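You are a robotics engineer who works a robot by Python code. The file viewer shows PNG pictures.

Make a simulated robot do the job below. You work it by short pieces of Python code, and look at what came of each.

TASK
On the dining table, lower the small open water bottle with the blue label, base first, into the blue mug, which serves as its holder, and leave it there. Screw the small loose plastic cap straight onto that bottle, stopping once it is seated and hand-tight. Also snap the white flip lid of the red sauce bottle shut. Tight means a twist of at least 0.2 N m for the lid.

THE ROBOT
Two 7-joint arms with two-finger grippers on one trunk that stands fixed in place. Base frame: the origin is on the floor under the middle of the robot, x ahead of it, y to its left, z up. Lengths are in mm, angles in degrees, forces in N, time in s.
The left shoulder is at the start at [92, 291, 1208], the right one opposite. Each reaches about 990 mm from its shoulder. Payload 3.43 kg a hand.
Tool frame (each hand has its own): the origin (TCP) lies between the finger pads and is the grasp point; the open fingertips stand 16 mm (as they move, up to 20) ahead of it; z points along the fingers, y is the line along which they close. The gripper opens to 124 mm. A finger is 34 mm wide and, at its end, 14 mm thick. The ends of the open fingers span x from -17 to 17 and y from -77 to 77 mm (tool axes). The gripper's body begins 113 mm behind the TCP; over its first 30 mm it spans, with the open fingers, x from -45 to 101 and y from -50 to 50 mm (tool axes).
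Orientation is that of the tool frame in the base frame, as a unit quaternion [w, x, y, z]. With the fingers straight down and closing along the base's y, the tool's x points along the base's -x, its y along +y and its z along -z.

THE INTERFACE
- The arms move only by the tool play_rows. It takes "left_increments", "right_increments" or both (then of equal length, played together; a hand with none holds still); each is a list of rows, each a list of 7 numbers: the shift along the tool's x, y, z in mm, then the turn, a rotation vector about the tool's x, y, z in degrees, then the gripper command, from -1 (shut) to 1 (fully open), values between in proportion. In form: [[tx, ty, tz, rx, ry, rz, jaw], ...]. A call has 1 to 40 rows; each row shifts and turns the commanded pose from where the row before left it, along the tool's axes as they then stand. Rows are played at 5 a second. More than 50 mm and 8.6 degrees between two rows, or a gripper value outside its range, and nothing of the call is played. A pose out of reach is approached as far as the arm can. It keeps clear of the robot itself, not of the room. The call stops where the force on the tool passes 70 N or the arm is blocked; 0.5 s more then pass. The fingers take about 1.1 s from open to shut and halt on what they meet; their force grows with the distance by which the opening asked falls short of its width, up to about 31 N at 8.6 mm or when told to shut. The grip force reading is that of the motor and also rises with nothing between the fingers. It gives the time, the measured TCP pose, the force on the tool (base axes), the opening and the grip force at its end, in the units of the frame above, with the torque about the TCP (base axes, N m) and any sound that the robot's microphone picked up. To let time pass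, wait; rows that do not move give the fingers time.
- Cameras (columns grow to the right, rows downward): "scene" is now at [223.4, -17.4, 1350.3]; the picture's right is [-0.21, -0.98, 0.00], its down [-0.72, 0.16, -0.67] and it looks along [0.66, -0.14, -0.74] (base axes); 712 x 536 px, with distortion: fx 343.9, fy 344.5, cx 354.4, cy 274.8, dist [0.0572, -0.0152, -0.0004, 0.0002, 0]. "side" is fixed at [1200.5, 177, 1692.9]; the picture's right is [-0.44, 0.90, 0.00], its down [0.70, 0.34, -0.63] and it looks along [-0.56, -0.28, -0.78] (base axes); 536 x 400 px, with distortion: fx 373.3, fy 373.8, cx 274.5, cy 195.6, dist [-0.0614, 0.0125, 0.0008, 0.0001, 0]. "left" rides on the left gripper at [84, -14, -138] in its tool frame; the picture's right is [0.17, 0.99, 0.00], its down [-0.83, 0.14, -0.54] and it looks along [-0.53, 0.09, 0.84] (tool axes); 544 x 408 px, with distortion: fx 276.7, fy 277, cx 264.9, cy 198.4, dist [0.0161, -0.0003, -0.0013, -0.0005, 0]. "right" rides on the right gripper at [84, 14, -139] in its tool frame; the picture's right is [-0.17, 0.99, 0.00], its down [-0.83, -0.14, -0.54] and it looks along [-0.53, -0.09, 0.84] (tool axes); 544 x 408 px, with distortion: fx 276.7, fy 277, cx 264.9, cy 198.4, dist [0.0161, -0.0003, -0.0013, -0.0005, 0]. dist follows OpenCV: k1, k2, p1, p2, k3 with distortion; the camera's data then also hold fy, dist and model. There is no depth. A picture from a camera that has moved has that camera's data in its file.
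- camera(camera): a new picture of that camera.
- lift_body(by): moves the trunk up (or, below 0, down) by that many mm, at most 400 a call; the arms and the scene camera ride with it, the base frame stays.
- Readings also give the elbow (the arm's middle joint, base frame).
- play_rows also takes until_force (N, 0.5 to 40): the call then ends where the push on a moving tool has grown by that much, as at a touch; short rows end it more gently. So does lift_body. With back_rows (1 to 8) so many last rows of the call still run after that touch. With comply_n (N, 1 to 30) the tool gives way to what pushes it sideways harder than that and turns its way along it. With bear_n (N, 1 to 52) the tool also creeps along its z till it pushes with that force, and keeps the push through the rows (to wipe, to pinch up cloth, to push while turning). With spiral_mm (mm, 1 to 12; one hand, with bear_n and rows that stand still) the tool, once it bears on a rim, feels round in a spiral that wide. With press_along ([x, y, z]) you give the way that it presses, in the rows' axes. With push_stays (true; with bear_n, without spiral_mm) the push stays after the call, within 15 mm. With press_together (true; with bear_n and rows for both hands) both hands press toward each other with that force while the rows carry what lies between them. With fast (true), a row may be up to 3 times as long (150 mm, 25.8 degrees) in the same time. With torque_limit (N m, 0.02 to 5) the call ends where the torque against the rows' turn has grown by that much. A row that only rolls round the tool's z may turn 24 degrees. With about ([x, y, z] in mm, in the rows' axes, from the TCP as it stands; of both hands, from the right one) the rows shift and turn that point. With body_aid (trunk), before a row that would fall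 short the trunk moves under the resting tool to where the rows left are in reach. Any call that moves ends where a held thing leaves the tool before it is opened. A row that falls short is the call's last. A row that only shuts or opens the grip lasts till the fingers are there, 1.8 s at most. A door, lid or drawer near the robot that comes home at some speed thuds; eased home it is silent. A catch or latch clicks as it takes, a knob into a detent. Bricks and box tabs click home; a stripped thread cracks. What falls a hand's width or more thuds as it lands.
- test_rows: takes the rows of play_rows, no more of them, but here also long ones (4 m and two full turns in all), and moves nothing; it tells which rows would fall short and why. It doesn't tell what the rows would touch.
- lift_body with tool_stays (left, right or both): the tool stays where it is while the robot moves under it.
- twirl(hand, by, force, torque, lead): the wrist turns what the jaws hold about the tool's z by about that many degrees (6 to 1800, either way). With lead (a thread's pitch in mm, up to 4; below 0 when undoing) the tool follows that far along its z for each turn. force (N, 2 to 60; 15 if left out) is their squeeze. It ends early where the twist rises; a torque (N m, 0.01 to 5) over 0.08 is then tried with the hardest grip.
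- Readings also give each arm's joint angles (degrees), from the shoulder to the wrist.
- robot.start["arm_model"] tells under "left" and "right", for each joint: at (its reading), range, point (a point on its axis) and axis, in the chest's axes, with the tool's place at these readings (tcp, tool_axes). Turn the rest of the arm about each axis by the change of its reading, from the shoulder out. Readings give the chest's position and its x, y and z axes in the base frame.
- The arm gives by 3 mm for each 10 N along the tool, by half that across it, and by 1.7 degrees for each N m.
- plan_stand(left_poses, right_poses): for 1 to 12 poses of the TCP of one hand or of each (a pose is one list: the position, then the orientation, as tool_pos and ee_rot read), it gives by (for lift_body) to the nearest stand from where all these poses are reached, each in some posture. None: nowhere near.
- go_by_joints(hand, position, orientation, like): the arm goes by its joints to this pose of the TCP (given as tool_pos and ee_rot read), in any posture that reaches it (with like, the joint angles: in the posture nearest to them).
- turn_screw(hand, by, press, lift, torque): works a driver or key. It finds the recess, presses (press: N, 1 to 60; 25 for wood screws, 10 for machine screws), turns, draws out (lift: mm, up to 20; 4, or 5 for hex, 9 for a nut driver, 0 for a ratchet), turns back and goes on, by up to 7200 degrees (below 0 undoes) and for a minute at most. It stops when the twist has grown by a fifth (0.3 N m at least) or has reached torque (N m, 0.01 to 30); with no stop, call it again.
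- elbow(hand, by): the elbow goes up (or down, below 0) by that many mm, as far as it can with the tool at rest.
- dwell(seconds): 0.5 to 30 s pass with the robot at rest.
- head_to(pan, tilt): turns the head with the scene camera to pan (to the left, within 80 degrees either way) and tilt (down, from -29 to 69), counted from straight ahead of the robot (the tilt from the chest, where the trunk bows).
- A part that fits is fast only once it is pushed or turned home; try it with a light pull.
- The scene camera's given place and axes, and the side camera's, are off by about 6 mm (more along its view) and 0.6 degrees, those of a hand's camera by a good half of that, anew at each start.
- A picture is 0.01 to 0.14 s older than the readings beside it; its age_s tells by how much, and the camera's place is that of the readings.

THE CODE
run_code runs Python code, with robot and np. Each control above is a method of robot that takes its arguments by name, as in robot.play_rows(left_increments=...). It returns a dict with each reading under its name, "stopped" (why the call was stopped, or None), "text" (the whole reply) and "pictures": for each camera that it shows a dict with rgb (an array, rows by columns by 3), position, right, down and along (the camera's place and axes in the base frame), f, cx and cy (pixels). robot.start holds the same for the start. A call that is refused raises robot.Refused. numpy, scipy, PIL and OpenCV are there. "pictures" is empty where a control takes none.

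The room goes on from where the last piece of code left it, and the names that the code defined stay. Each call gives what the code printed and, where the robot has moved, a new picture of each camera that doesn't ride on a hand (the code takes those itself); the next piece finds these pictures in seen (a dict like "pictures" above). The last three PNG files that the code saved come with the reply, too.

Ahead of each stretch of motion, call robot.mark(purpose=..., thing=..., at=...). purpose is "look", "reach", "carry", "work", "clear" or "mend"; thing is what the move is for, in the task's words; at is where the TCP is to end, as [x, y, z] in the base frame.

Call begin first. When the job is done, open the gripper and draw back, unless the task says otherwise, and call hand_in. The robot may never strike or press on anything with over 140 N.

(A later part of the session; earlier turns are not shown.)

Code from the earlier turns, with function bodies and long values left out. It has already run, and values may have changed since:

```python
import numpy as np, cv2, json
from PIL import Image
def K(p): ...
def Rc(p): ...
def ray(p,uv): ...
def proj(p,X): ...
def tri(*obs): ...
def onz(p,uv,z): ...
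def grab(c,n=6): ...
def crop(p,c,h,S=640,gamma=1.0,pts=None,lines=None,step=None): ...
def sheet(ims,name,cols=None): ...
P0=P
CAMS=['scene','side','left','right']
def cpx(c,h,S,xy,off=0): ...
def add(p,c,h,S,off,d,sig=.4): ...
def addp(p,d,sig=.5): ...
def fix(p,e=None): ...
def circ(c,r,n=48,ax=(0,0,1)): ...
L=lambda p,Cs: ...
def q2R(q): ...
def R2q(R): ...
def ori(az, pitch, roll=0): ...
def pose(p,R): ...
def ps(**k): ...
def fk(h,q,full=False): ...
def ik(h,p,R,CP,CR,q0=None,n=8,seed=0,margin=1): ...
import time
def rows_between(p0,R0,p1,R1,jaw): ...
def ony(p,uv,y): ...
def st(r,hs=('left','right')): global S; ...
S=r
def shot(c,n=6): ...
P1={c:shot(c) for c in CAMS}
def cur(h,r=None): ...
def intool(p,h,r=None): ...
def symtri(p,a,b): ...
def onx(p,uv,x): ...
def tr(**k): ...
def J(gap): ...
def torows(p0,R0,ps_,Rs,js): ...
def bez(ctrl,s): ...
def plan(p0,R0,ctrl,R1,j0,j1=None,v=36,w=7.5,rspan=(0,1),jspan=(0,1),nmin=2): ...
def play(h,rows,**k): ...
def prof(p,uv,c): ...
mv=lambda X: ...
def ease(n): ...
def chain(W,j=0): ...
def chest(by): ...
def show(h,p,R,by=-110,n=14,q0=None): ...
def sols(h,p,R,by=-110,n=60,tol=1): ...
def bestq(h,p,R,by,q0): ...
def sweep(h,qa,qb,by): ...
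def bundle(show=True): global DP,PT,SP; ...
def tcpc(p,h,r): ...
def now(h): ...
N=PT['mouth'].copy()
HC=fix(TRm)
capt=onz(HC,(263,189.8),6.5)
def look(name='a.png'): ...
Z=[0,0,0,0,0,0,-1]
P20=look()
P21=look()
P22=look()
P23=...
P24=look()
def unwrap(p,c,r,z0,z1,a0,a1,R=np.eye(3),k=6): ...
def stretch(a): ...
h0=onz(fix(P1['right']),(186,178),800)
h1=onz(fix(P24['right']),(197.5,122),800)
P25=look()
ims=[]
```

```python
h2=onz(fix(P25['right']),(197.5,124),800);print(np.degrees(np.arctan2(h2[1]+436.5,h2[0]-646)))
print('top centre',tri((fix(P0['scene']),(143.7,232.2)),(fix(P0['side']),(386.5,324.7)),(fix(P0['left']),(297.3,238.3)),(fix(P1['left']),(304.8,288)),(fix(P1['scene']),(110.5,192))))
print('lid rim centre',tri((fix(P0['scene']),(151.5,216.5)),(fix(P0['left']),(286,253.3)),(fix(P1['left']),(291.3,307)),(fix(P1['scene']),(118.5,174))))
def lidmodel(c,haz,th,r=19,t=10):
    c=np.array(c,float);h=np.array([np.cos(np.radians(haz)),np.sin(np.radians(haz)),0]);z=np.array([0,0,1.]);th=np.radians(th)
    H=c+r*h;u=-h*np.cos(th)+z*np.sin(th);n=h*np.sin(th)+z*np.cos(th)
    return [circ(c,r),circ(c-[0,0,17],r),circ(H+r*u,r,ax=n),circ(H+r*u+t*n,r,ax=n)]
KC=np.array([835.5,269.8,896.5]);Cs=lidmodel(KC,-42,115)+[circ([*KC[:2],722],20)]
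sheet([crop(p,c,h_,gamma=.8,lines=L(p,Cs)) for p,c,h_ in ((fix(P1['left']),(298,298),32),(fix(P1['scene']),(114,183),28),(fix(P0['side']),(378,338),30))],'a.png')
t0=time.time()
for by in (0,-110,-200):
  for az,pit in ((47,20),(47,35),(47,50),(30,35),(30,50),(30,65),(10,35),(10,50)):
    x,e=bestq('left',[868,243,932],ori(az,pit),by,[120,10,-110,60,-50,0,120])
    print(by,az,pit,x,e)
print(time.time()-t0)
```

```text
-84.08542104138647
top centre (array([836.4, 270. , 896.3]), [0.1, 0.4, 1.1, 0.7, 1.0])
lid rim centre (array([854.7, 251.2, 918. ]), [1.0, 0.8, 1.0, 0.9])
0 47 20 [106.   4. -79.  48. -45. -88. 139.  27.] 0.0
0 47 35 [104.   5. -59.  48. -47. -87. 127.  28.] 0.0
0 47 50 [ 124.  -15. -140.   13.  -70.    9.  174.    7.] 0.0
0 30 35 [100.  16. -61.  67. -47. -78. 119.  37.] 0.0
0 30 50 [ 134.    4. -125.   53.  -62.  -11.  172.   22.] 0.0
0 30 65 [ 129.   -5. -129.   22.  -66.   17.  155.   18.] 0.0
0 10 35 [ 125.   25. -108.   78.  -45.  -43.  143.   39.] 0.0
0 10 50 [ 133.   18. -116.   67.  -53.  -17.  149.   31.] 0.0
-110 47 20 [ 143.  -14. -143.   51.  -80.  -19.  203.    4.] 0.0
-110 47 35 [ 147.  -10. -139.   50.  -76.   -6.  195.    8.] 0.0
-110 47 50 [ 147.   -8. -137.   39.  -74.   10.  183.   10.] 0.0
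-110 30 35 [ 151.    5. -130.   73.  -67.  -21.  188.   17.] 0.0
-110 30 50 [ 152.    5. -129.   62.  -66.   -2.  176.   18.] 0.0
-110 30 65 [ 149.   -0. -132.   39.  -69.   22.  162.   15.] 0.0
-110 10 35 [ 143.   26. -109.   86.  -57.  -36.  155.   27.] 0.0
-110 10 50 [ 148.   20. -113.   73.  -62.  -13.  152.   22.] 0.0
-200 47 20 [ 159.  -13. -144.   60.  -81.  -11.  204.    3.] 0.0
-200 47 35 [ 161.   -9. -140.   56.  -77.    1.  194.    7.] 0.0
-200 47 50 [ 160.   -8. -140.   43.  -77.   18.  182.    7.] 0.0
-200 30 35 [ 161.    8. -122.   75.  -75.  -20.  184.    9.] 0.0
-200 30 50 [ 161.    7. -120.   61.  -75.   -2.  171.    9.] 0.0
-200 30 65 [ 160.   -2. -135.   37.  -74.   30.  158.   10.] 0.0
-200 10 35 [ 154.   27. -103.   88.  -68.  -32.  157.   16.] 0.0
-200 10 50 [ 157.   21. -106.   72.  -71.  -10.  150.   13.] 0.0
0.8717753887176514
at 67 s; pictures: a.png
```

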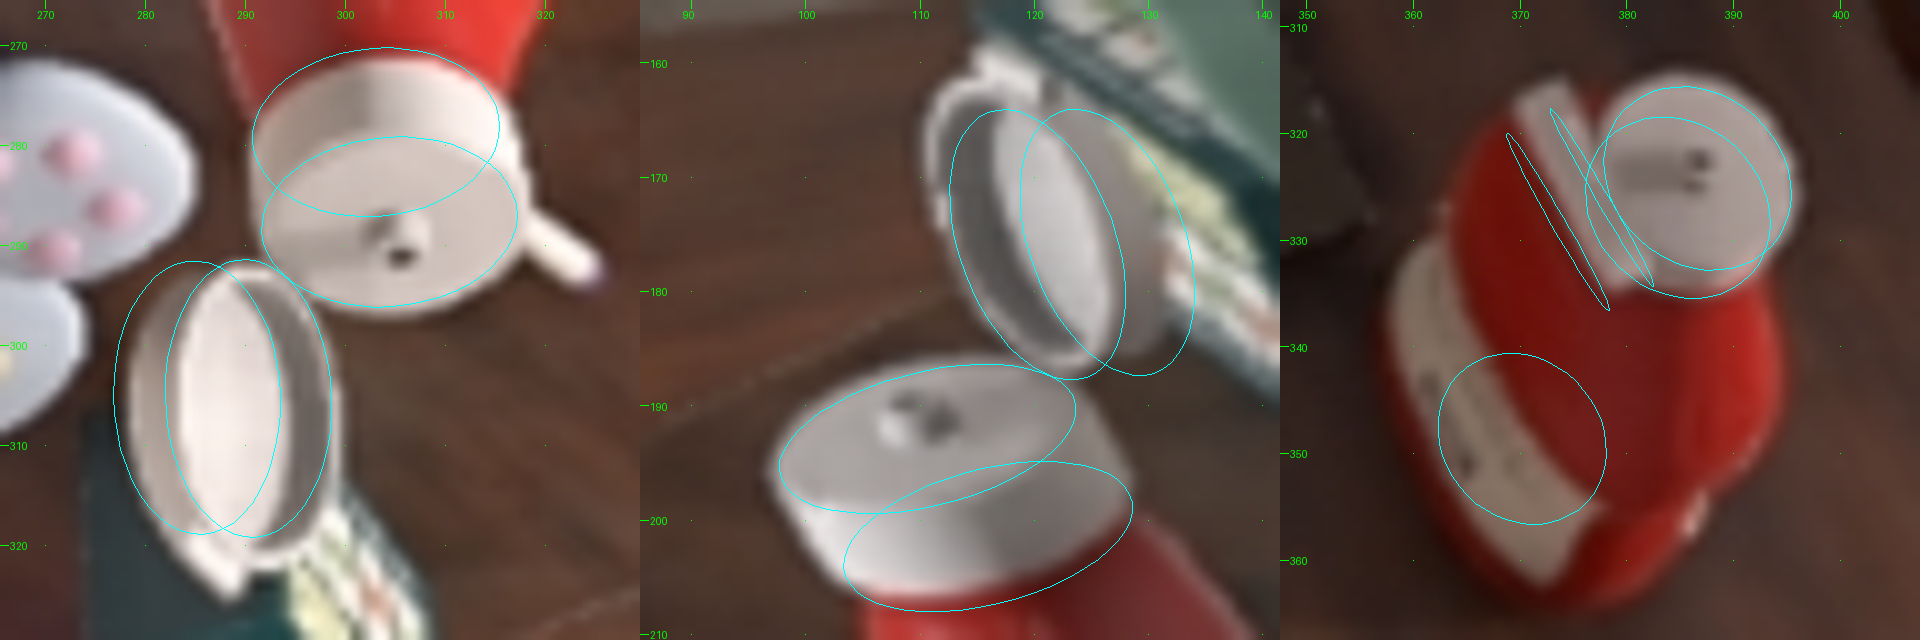

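```python
pr,Rr=cur('right');e=np.array([605,-405,1075.])
robot.mark(purpose='clear',thing='small loose plastic cap',at=e.tolist())
rows=[[0,0,-4,0,0,0,-1],[0,0,-4,0,0,0,-1],[0,0,0,0,0,0,J(46)]]+plan(pr,Rr,[pr+[0,0,70],e],Rr,J(46),1,v=32)
play('right',rows)
P26=look()
KC=np.array([836.4,270,896.3]);hh=np.array([np.cos(np.radians(-45.5)),np.sin(np.radians(-45.5)),0]);zz=np.array([0,0,1.])
def lidR(az,pit):
    z=ori(az,pit)[:,2];x=-hh-.15*zz;x-=z*(x@z);x/=np.linalg.norm(x);return np.c_[x,np.cross(z,x),z]
def lidT(th,R,s=28):
    H=KC+20.3*hh;t=np.radians(th);u=-hh*np.cos(t)+zz*np.sin(t);n=hh*np.sin(t)+zz*np.cos(t)
    return H+s*u+16.5*n-R@[10,-7*np.sign(R[2,1]),9]
pl,Rl=cur('left')
for az,pit in ((40,45),(35,45),(35,40),(30,40),(35,35),(25,35)):
    R=lidR(az,pit);W=[(pl,Rl),(lidT(106,R)+15*hh,R)]+[(lidT(t,R),R) for t in (106,60,30,0,-15)]
    print(az,pit,R[:,0].round(2),tr(left_increments=chain(W,-1)))
```

```text
t 70.3 stopped None
right [607.9, -407.2, 1068.3] [0.0, -0.071, 0.997, 0.001] F [0.2, 0.1, 0.2] T [0.03, -0.01, 0.0] gap 123.7 0.1 q [162.4, 40.1, -125.3, 87.4, -84.0, 29.5, 121.5] el [344.2, -519.6, 1391.0]
["right joints allow a turn about the tool's z of: [50.0, -290.0]"]
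40 45 [-0.72  0.68 -0.11] left hand would fall short: row 1 (row 1: the arm would meet the robot's body; short by 166.0 mm and 27.0 degrees; another posture of the arm reaches the last pose; with body_aid the robot looks for a place from which the rows are in reach)
35 45 [-0.69  0.71 -0.16] left hand would fall short: row 1 (row 1: the arm would meet the robot's body; short by 101.0 mm and 17.0 degrees; another posture of the arm reaches the last pose; with body_aid the robot looks for a place from which the rows are in reach)
35 40 [-0.67  0.72 -0.17] left hand would fall short: row 1 (row 1: the arm would meet the robot's body; short by 112.0 mm and 20.0 degrees; another posture of the arm reaches the last pose; with body_aid the robot looks for a place from which the rows are in reach)
30 40 [-0.63  0.74 -0.21] every row is in reach
35 35 [-0.66  0.73 -0.18] left hand would fall short: row 1 (row 1: the arm would meet the robot's body; short by 132.0 mm and 25.0 degrees; another posture of the arm reaches the last pose; with body_aid the robot looks for a place from which the rows are in reach)
25 35 [-0.57  0.78 -0.26] every row is in reach
at 70 s; pictures: scene, side, a.png
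```

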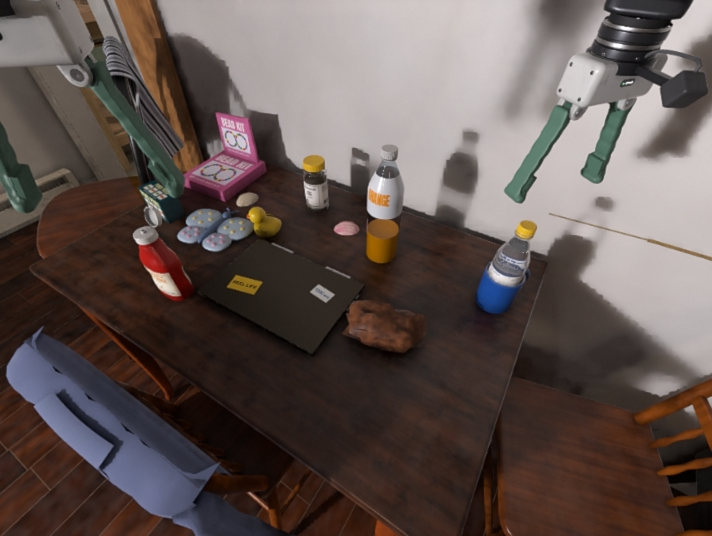

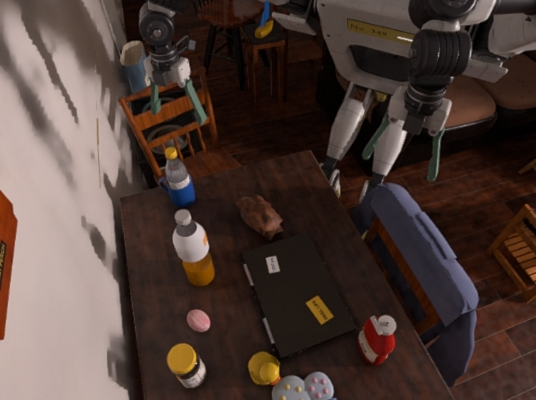

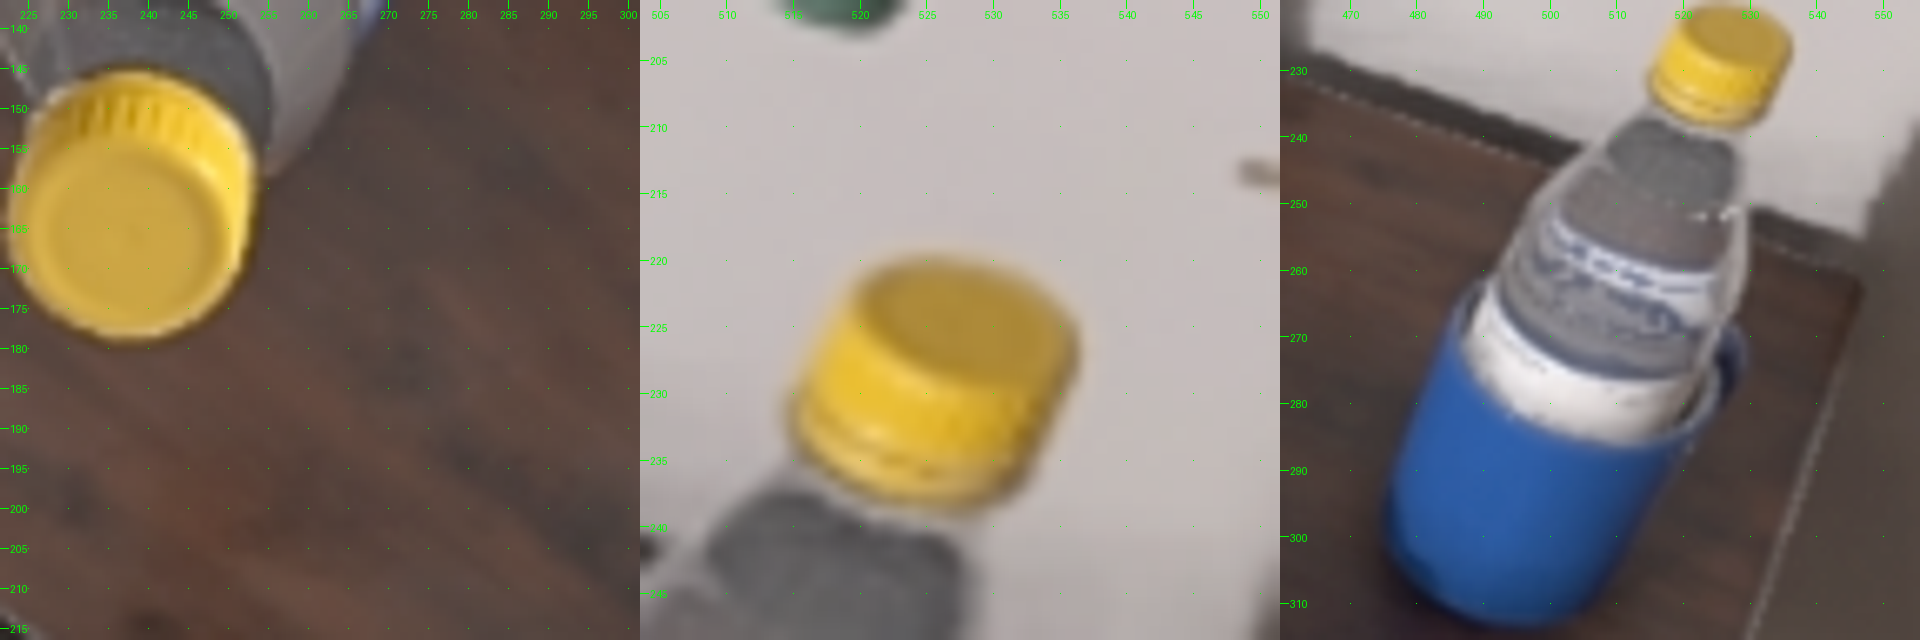

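```python
RL=lidR(29,40);pre=lidT(106,RL)+18*hh
rows=plan(pl,Rl,[pre-80*RL[:,2]+15*hh,pre],RL,1,-1,v=40,w=8,jspan=(0,.6))
W=[(pre,RL)]+[(lidT(t,RL),RL) for t in (106,60,30,0,-15)]
t=tr(left_increments=rows+chain(W,-1));print(len(rows),pre,t)
if t.startswith('every'):
    robot.mark(purpose='reach',thing='white flip lid of the red sauce bottle',at=pre.tolist())
    play('left',rows)
    def lookL(name='a.png'):
        Pn={c:shot(c) for c in('left','scene','side')}
        sheet([crop(Pn['left'],(265,165),80,gamma=1),crop(Pn['scene'],(160,250),60,gamma=.8),crop(Pn['side'],(375,332),36,gamma=.7)],name);return Pn
    Q0=lookL();SQ0=S
```

```text
16 [882.79553918 218.86472991 931.77647426] every row is in reach
t 74.5 stopped None
left [883.3, 217.9, 930.0] [0.265, 0.341, 0.839, 0.331] F [0.5, 0.8, -0.1] T [-0.05, 0.02, 0.0] gap 0.2 27.2 q [131.2, 0.7, -125.8, 52.8, -60.8, -22.2, 101.7] el [476.2, 270.7, 1246.7]
["left joints allow a turn about the tool's z of: [280.0, -270.0]"]
at 75 s; pictures: scene, side, a.png
```

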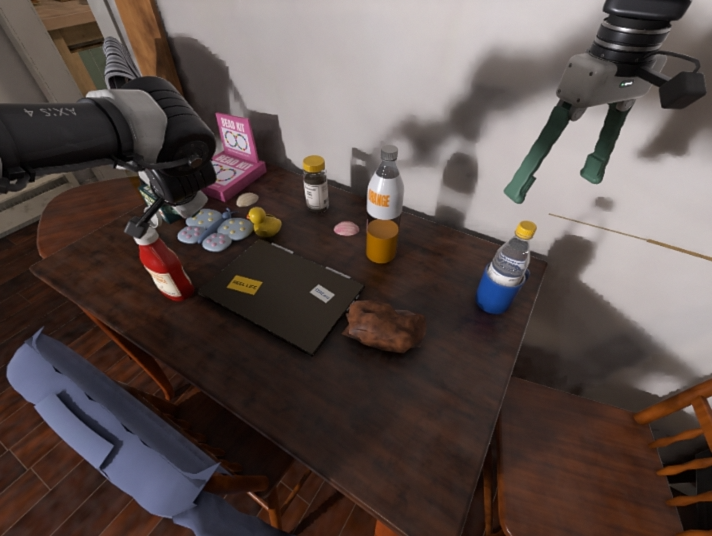

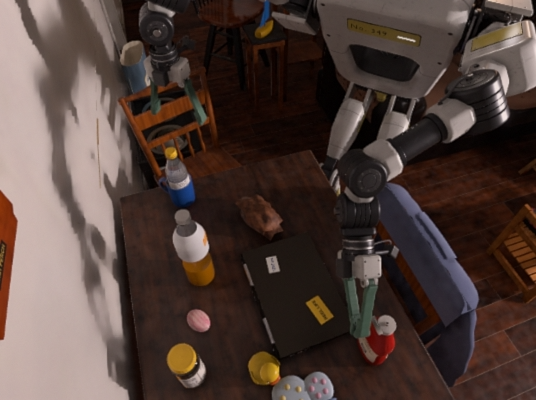

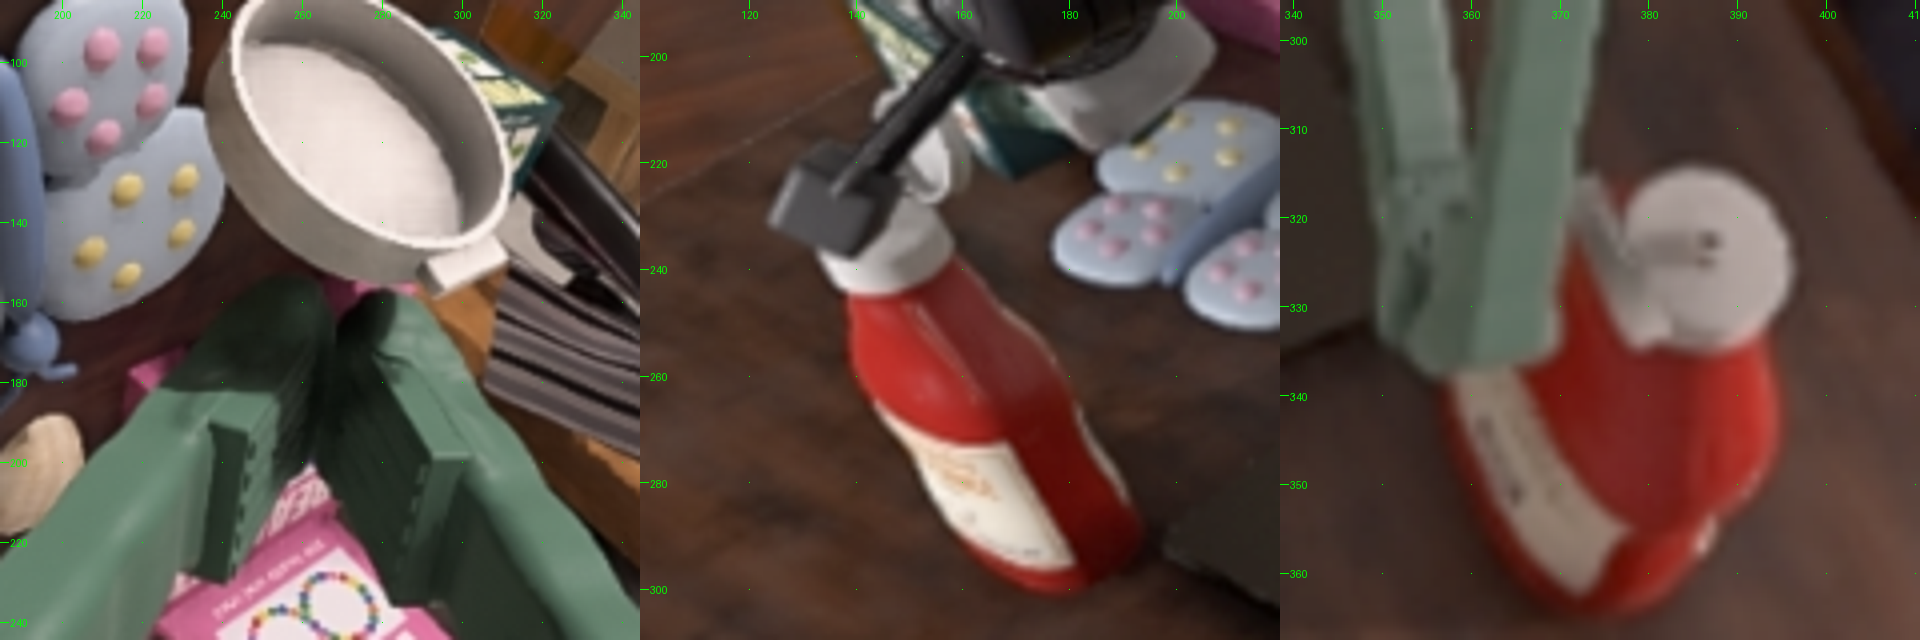

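```python
p=fix(Q0['left']);T,R=cur('left')
Cs=lidmodel(KC,-45.5,106,r=20,t=9.5)
sg=np.sign(R[2,1]);ball=T+R@[10,-7*sg,9];print(ball,sg)
Cs+=[circ(ball,7,ax=ball-p['position']),circ(T+R@[10,7*sg,9],7,ax=ball-p['position'])]
sheet([crop(p,(265,100),100,S=900,gamma=1,lines=L(p,Cs)),crop(fix(Q0['side']),(375,328),26,S=900,gamma=.7,lines=L(fix(Q0['side']),Cs))],'a.png')
```

```text
[880.28653584 224.91042813 916.89378273] 1.0
at 75 s; pictures: a.png
```

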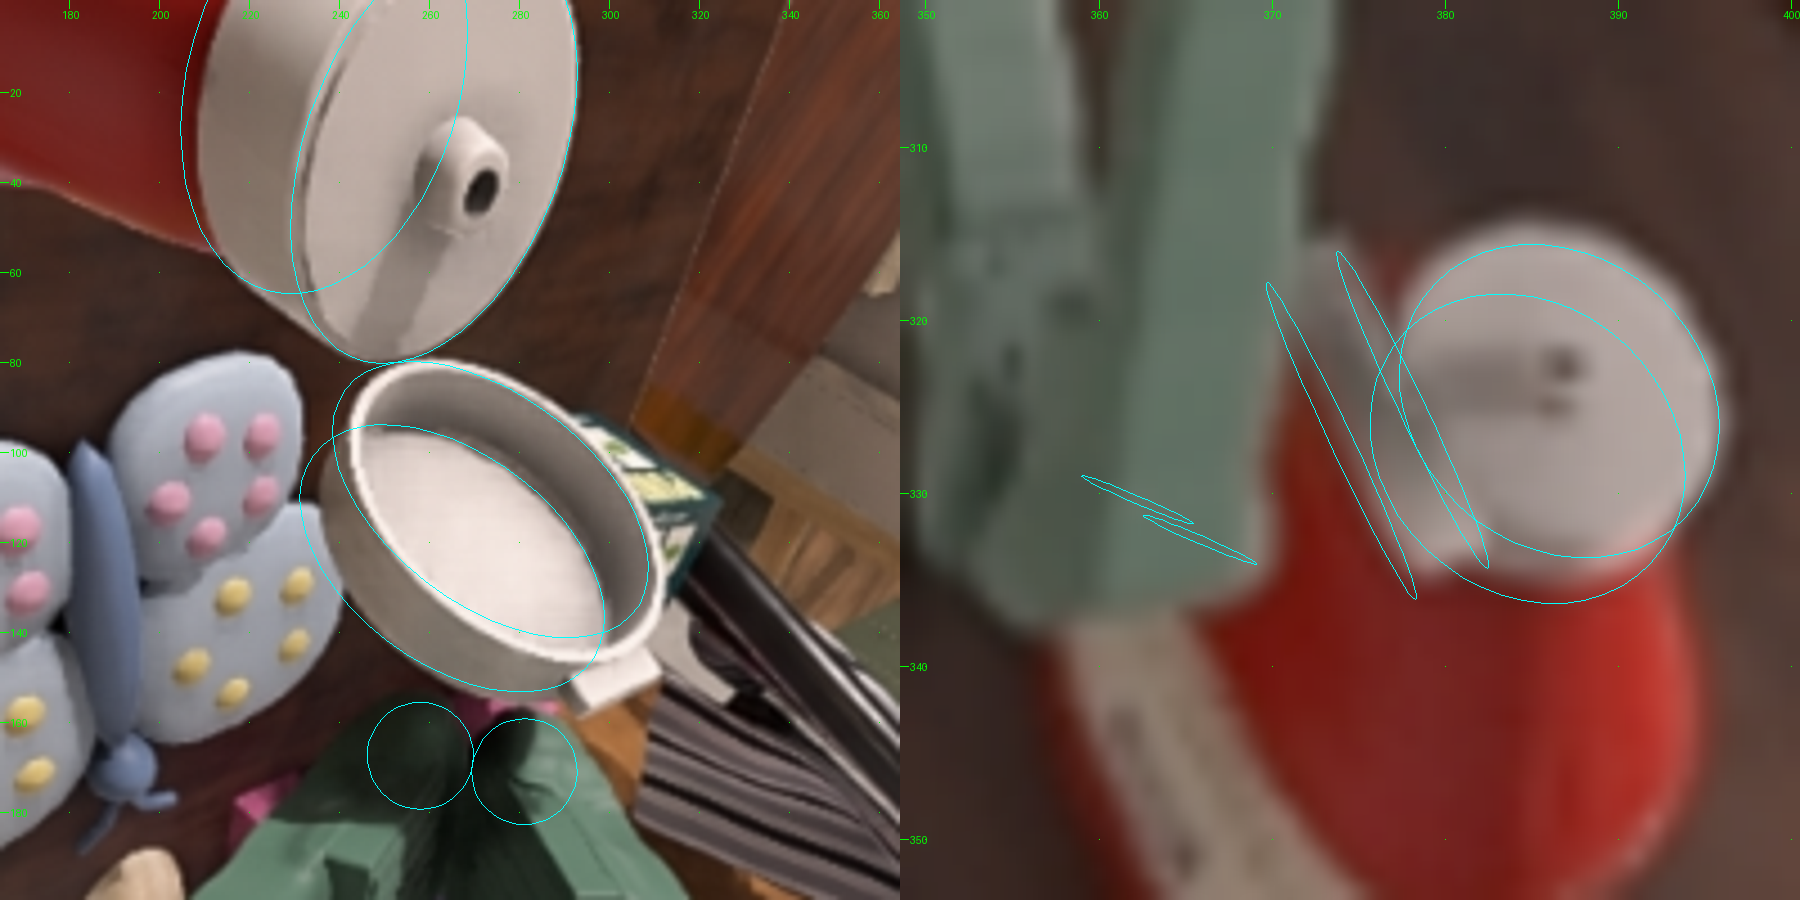

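```python
KC=np.array([836.4,270,899.])
cmd=np.array([883.1,218.3,930.6])
robot.mark(purpose='work',thing='white flip lid of the red sauce bottle',at=lidT(0,RL).tolist())
a0=lidT(106,RL)
ps_=[cmd*.65+a0*.35,cmd*.3+a0*.7,a0]+[lidT(t,RL) for t in (98,90,82)]
play('left',torows(cmd,RL,ps_,[RL]*len(ps_),[-1]*len(ps_)));cmd=ps_[-1]
def lookL(name='a.png'):
    Pn={c:shot(c) for c in('left','scene','side')}
    sheet([crop(Pn['left'],(250,140),90,gamma=1),crop(Pn['scene'],(160,250),60,gamma=.8),crop(Pn['side'],(375,332),36,gamma=.7)],name);return Pn
Q1=lookL()
```

```text
t 76.1 stopped None
left [862.3, 238.9, 942.7] [0.265, 0.341, 0.839, 0.33] F [-0.3, -0.2, -0.4] T [0.01, -0.03, -0.01] gap 0.2 27.5 q [134.1, 5.9, -124.7, 62.8, -62.8, -25.2, 104.9] el [471.7, 303.4, 1265.8]
["left joints allow a turn about the tool's z of: [290.0, -280.0]"]
at 76 s; pictures: scene, side, a.png
```

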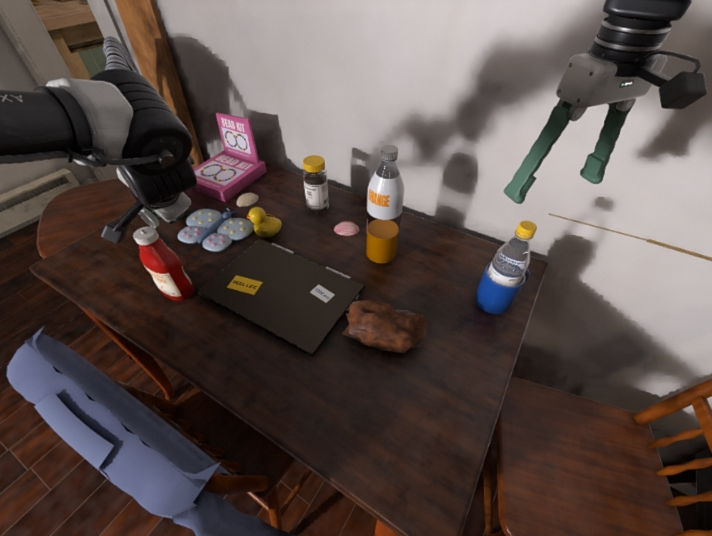

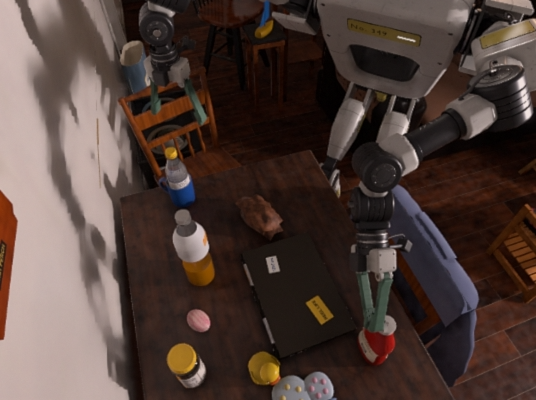

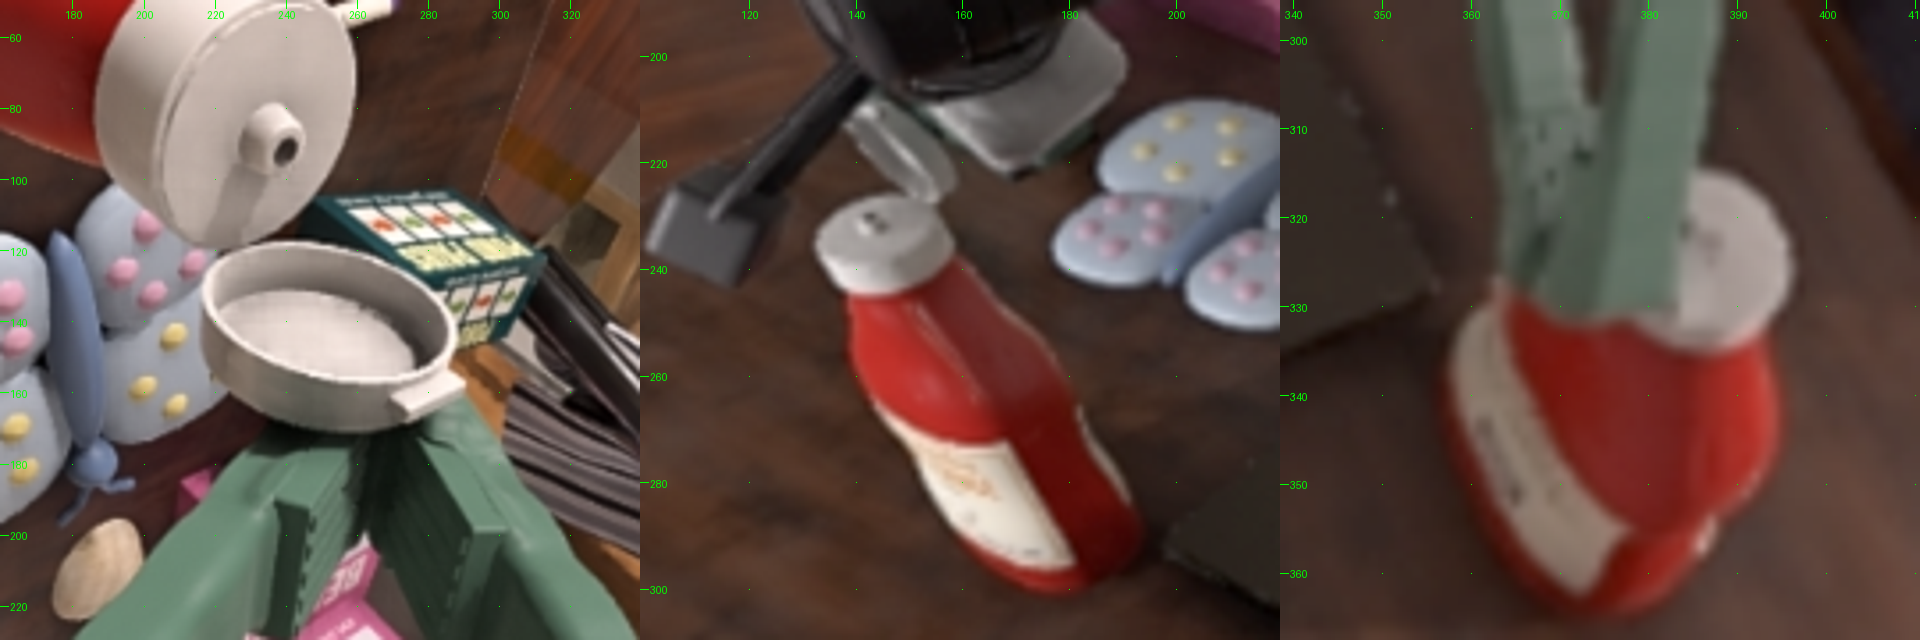

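```python
ps_=[lidT(t,RL,s=28-(82-t)/70*1.5) for t in (74,65,56,47,38,29,21,14)]
play('left',torows(cmd,RL,ps_,[RL]*len(ps_),[-1]*len(ps_)),until_force=3);cmd=ps_[-1];print(cmd)
Q2=lookL()
p=fix(Q2['left']);T,R=cur('left');ball=T+R@[10,-7,9];print(ball,(ball-KC)@hh,(ball-KC)@np.cross(zz,hh))
```

```text
t 78.1 stopped None
left [839.0, 264.2, 933.6] [0.265, 0.341, 0.839, 0.33] F [-0.1, 0.1, 0.2] T [0.01, -0.02, 0.02] gap 0.2 27.0 q [135.1, 11.1, -124.4, 71.9, -63.9, -29.0, 108.1] el [466.9, 339.5, 1271.9]
["left joints allow a turn about the tool's z of: [290.0, -280.0]"]
[838.39898367 264.04299303 934.54034094]
[835.98130242 271.19001928 920.48408999] -1.1422508032824576 0.5354593006620099
at 78 s; pictures: scene, side, a.png
```

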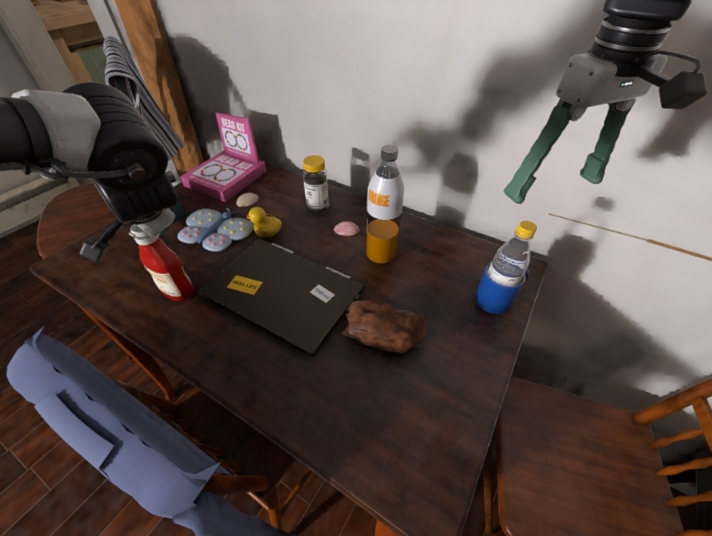

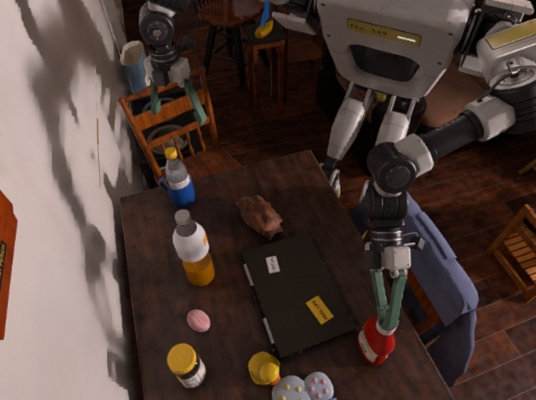

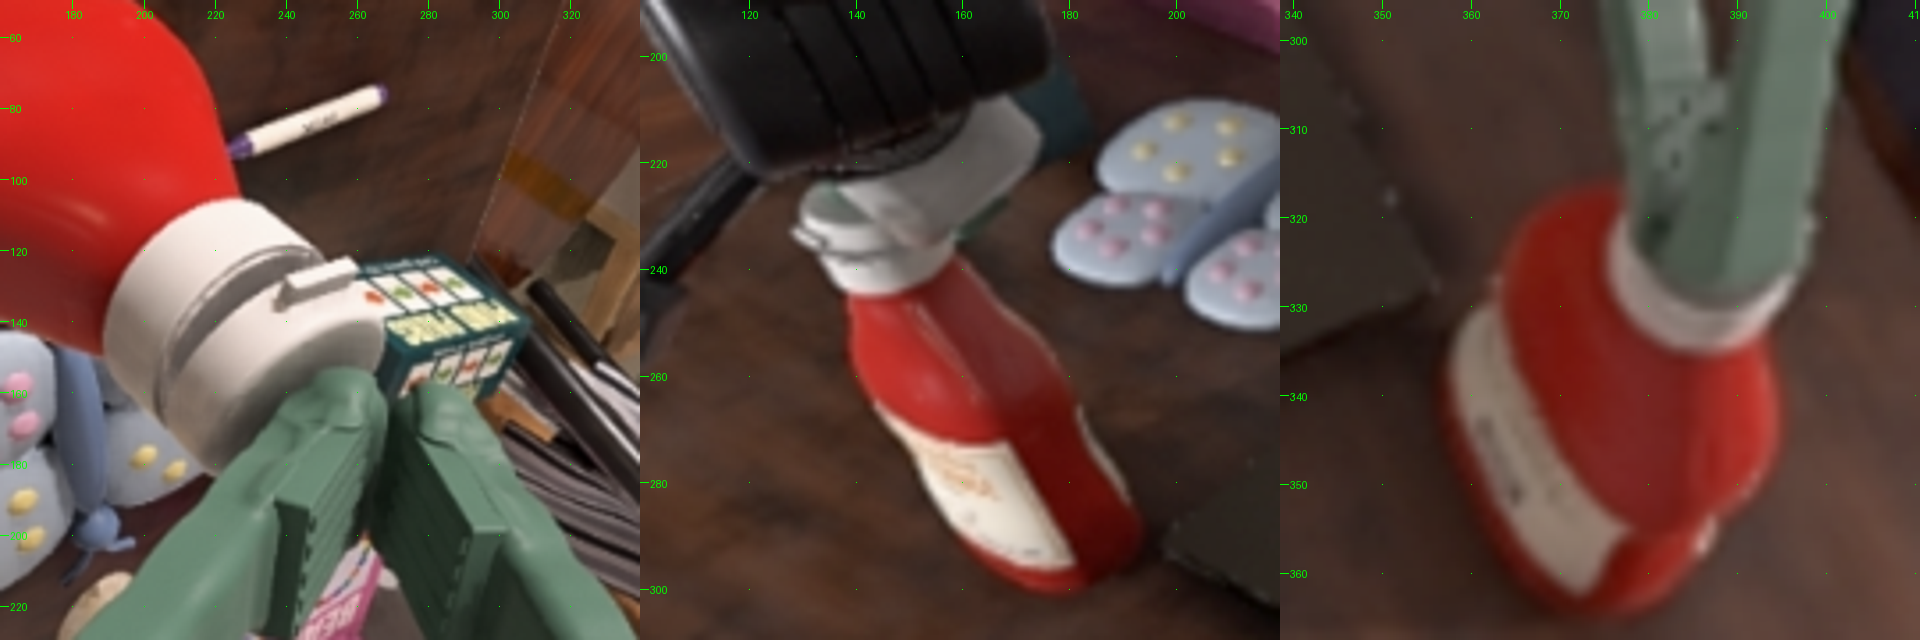

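```python
ps_=[cmd-2.5*hh-1.2*zz,cmd-4.5*hh-2.4*zz]+[cmd-5*hh-(2.4+1.2*k)*zz for k in range(1,12)]
play('left',torows(cmd,RL,ps_,[RL]*len(ps_),[-1]*len(ps_)),until_force=18)
Q3=lookL()
sheet([crop(Q3['left'],(235,140),45,S=900,gamma=1.3)],'b.png')
```

```text
t 80.8 stopped None
left [834.3, 267.7, 930.5] [0.269, 0.34, 0.837, 0.334] F [1.4, 0.1, 16.3] T [0.1, 0.01, -0.01] gap 0.2 27.2 q [133.5, 12.5, -122.0, 72.5, -64.8, -32.0, 107.3] el [469.8, 346.0, 1259.7]
["left joints allow a turn about the tool's z of: [290.0, -280.0]", 'heard: click']
at 81 s; pictures: scene, side, a.png, b.png
```

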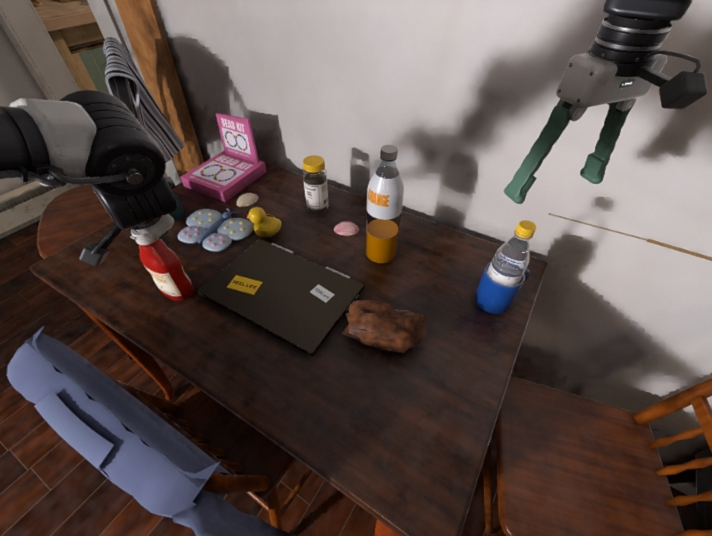

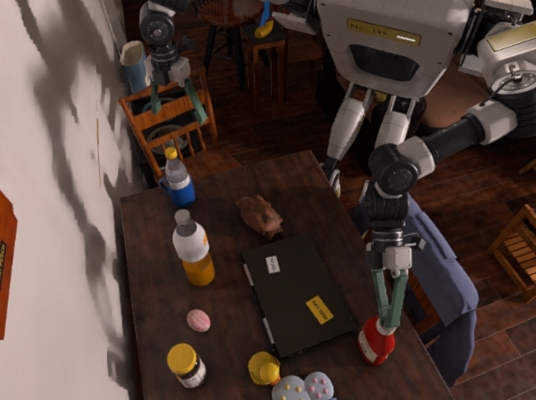

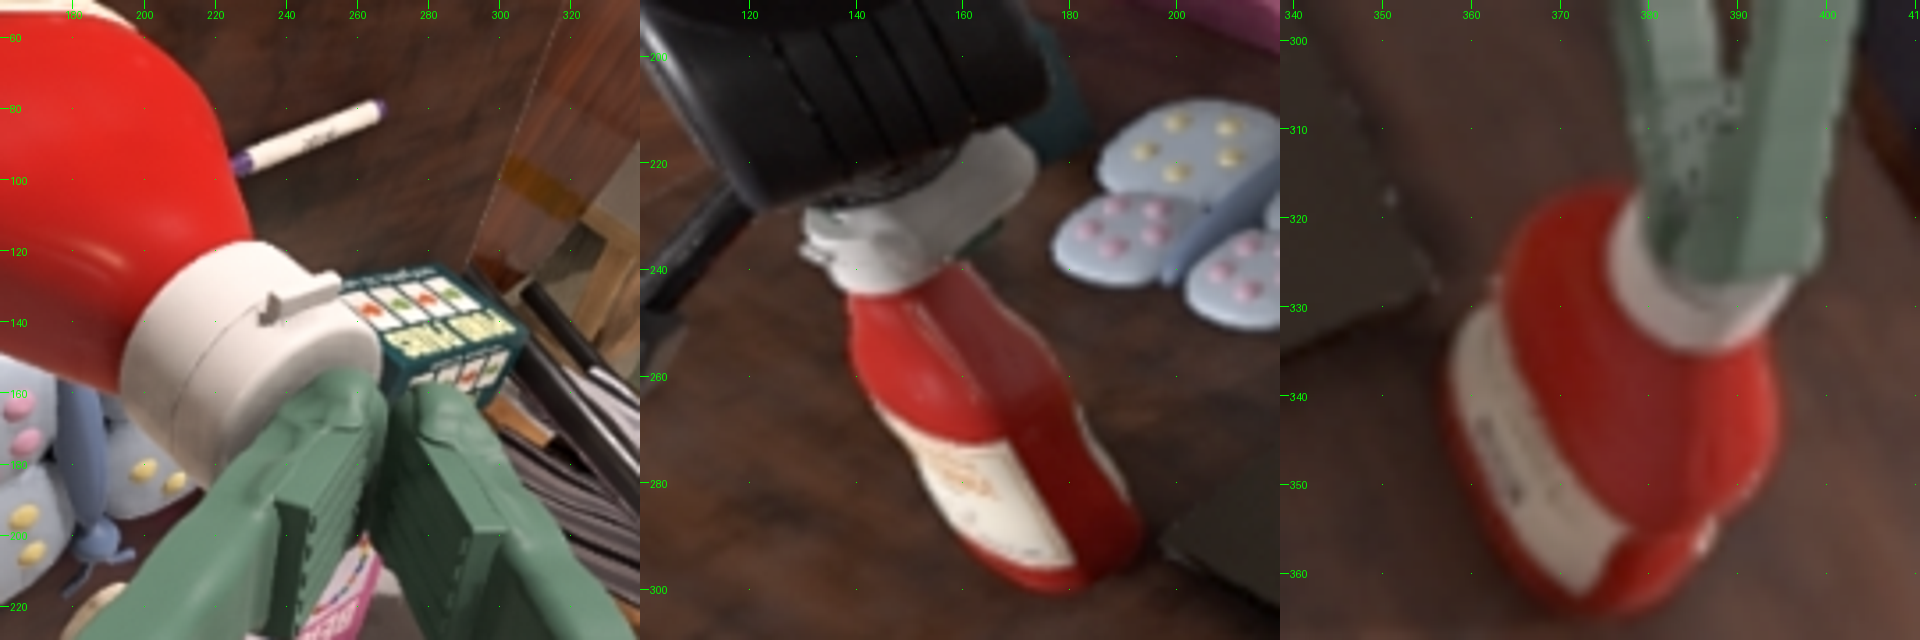

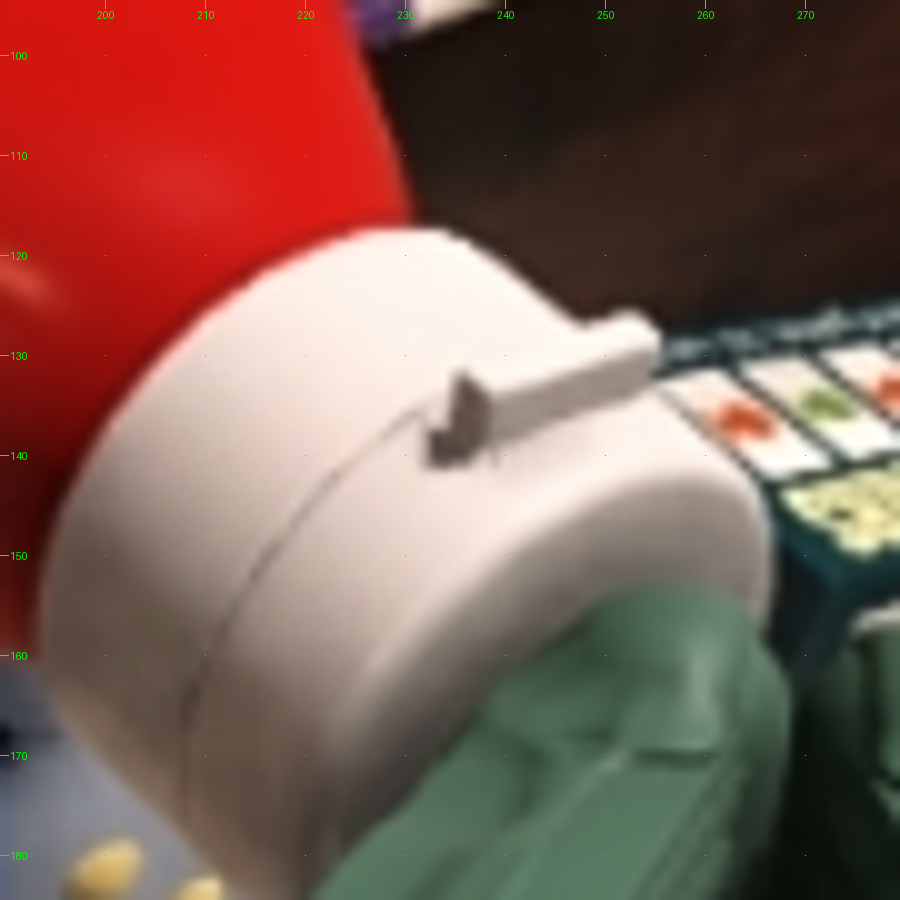

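```python
cmd=ps_[-1];up=cmd+[0,0,36];e=np.array([735,235,1065.])
robot.mark(purpose='clear',thing='white flip lid of the red sauce bottle',at=e.tolist())
r1=torows(cmd,RL,[cmd+[0,0,5],cmd+[0,0,12],cmd+[0,0,23],up],[RL]*4,[-1]*4)
r2=plan(up,RL,[up+[-15,-5,55],e],RL,-1,1,v=32,jspan=(.3,1))
t=tr(left_increments=r1+r2);print(t)
if t.startswith('every'):
    play('left',r1+r2)
    Q5={c:shot(c) for c in CAMS}
    c=proj(fix(Q5['left']),KC)[0];c2=proj(fix(Q5['right']),N)[0]
    sheet([crop(Q5['left'],c,32,gamma=1.2),crop(Q5['scene'],(145,236),24,gamma=1),crop(Q5['right'],c2-[0,20],64,gamma=.8),crop(Q5['scene'],(510,266),54,gamma=.8)],'a.png',2)
    d=[np.clip(np.abs(Q5[k]['rgb'].astype(float)-P0[k]['rgb'])*2,0,255).astype(np.uint8) for k in('scene','side')]
    sheet([Image.fromarray(x).resize((890,670)) for x in d],'b.png')
```

```text
every row is in reach
t 83.9 stopped None
left [733.4, 235.0, 1065.0] [0.265, 0.342, 0.839, 0.329] F [-0.2, 0.1, -0.8] T [0.02, -0.01, 0.03] gap 123.6 0.1 q [155.5, 11.3, -124.1, 98.9, -78.4, -18.6, 129.6] el [423.8, 336.7, 1398.9]
["left joints allow a turn about the tool's z of: [310.0, -40.0]"]
at 84 s; pictures: scene, side, a.png, b.png
```

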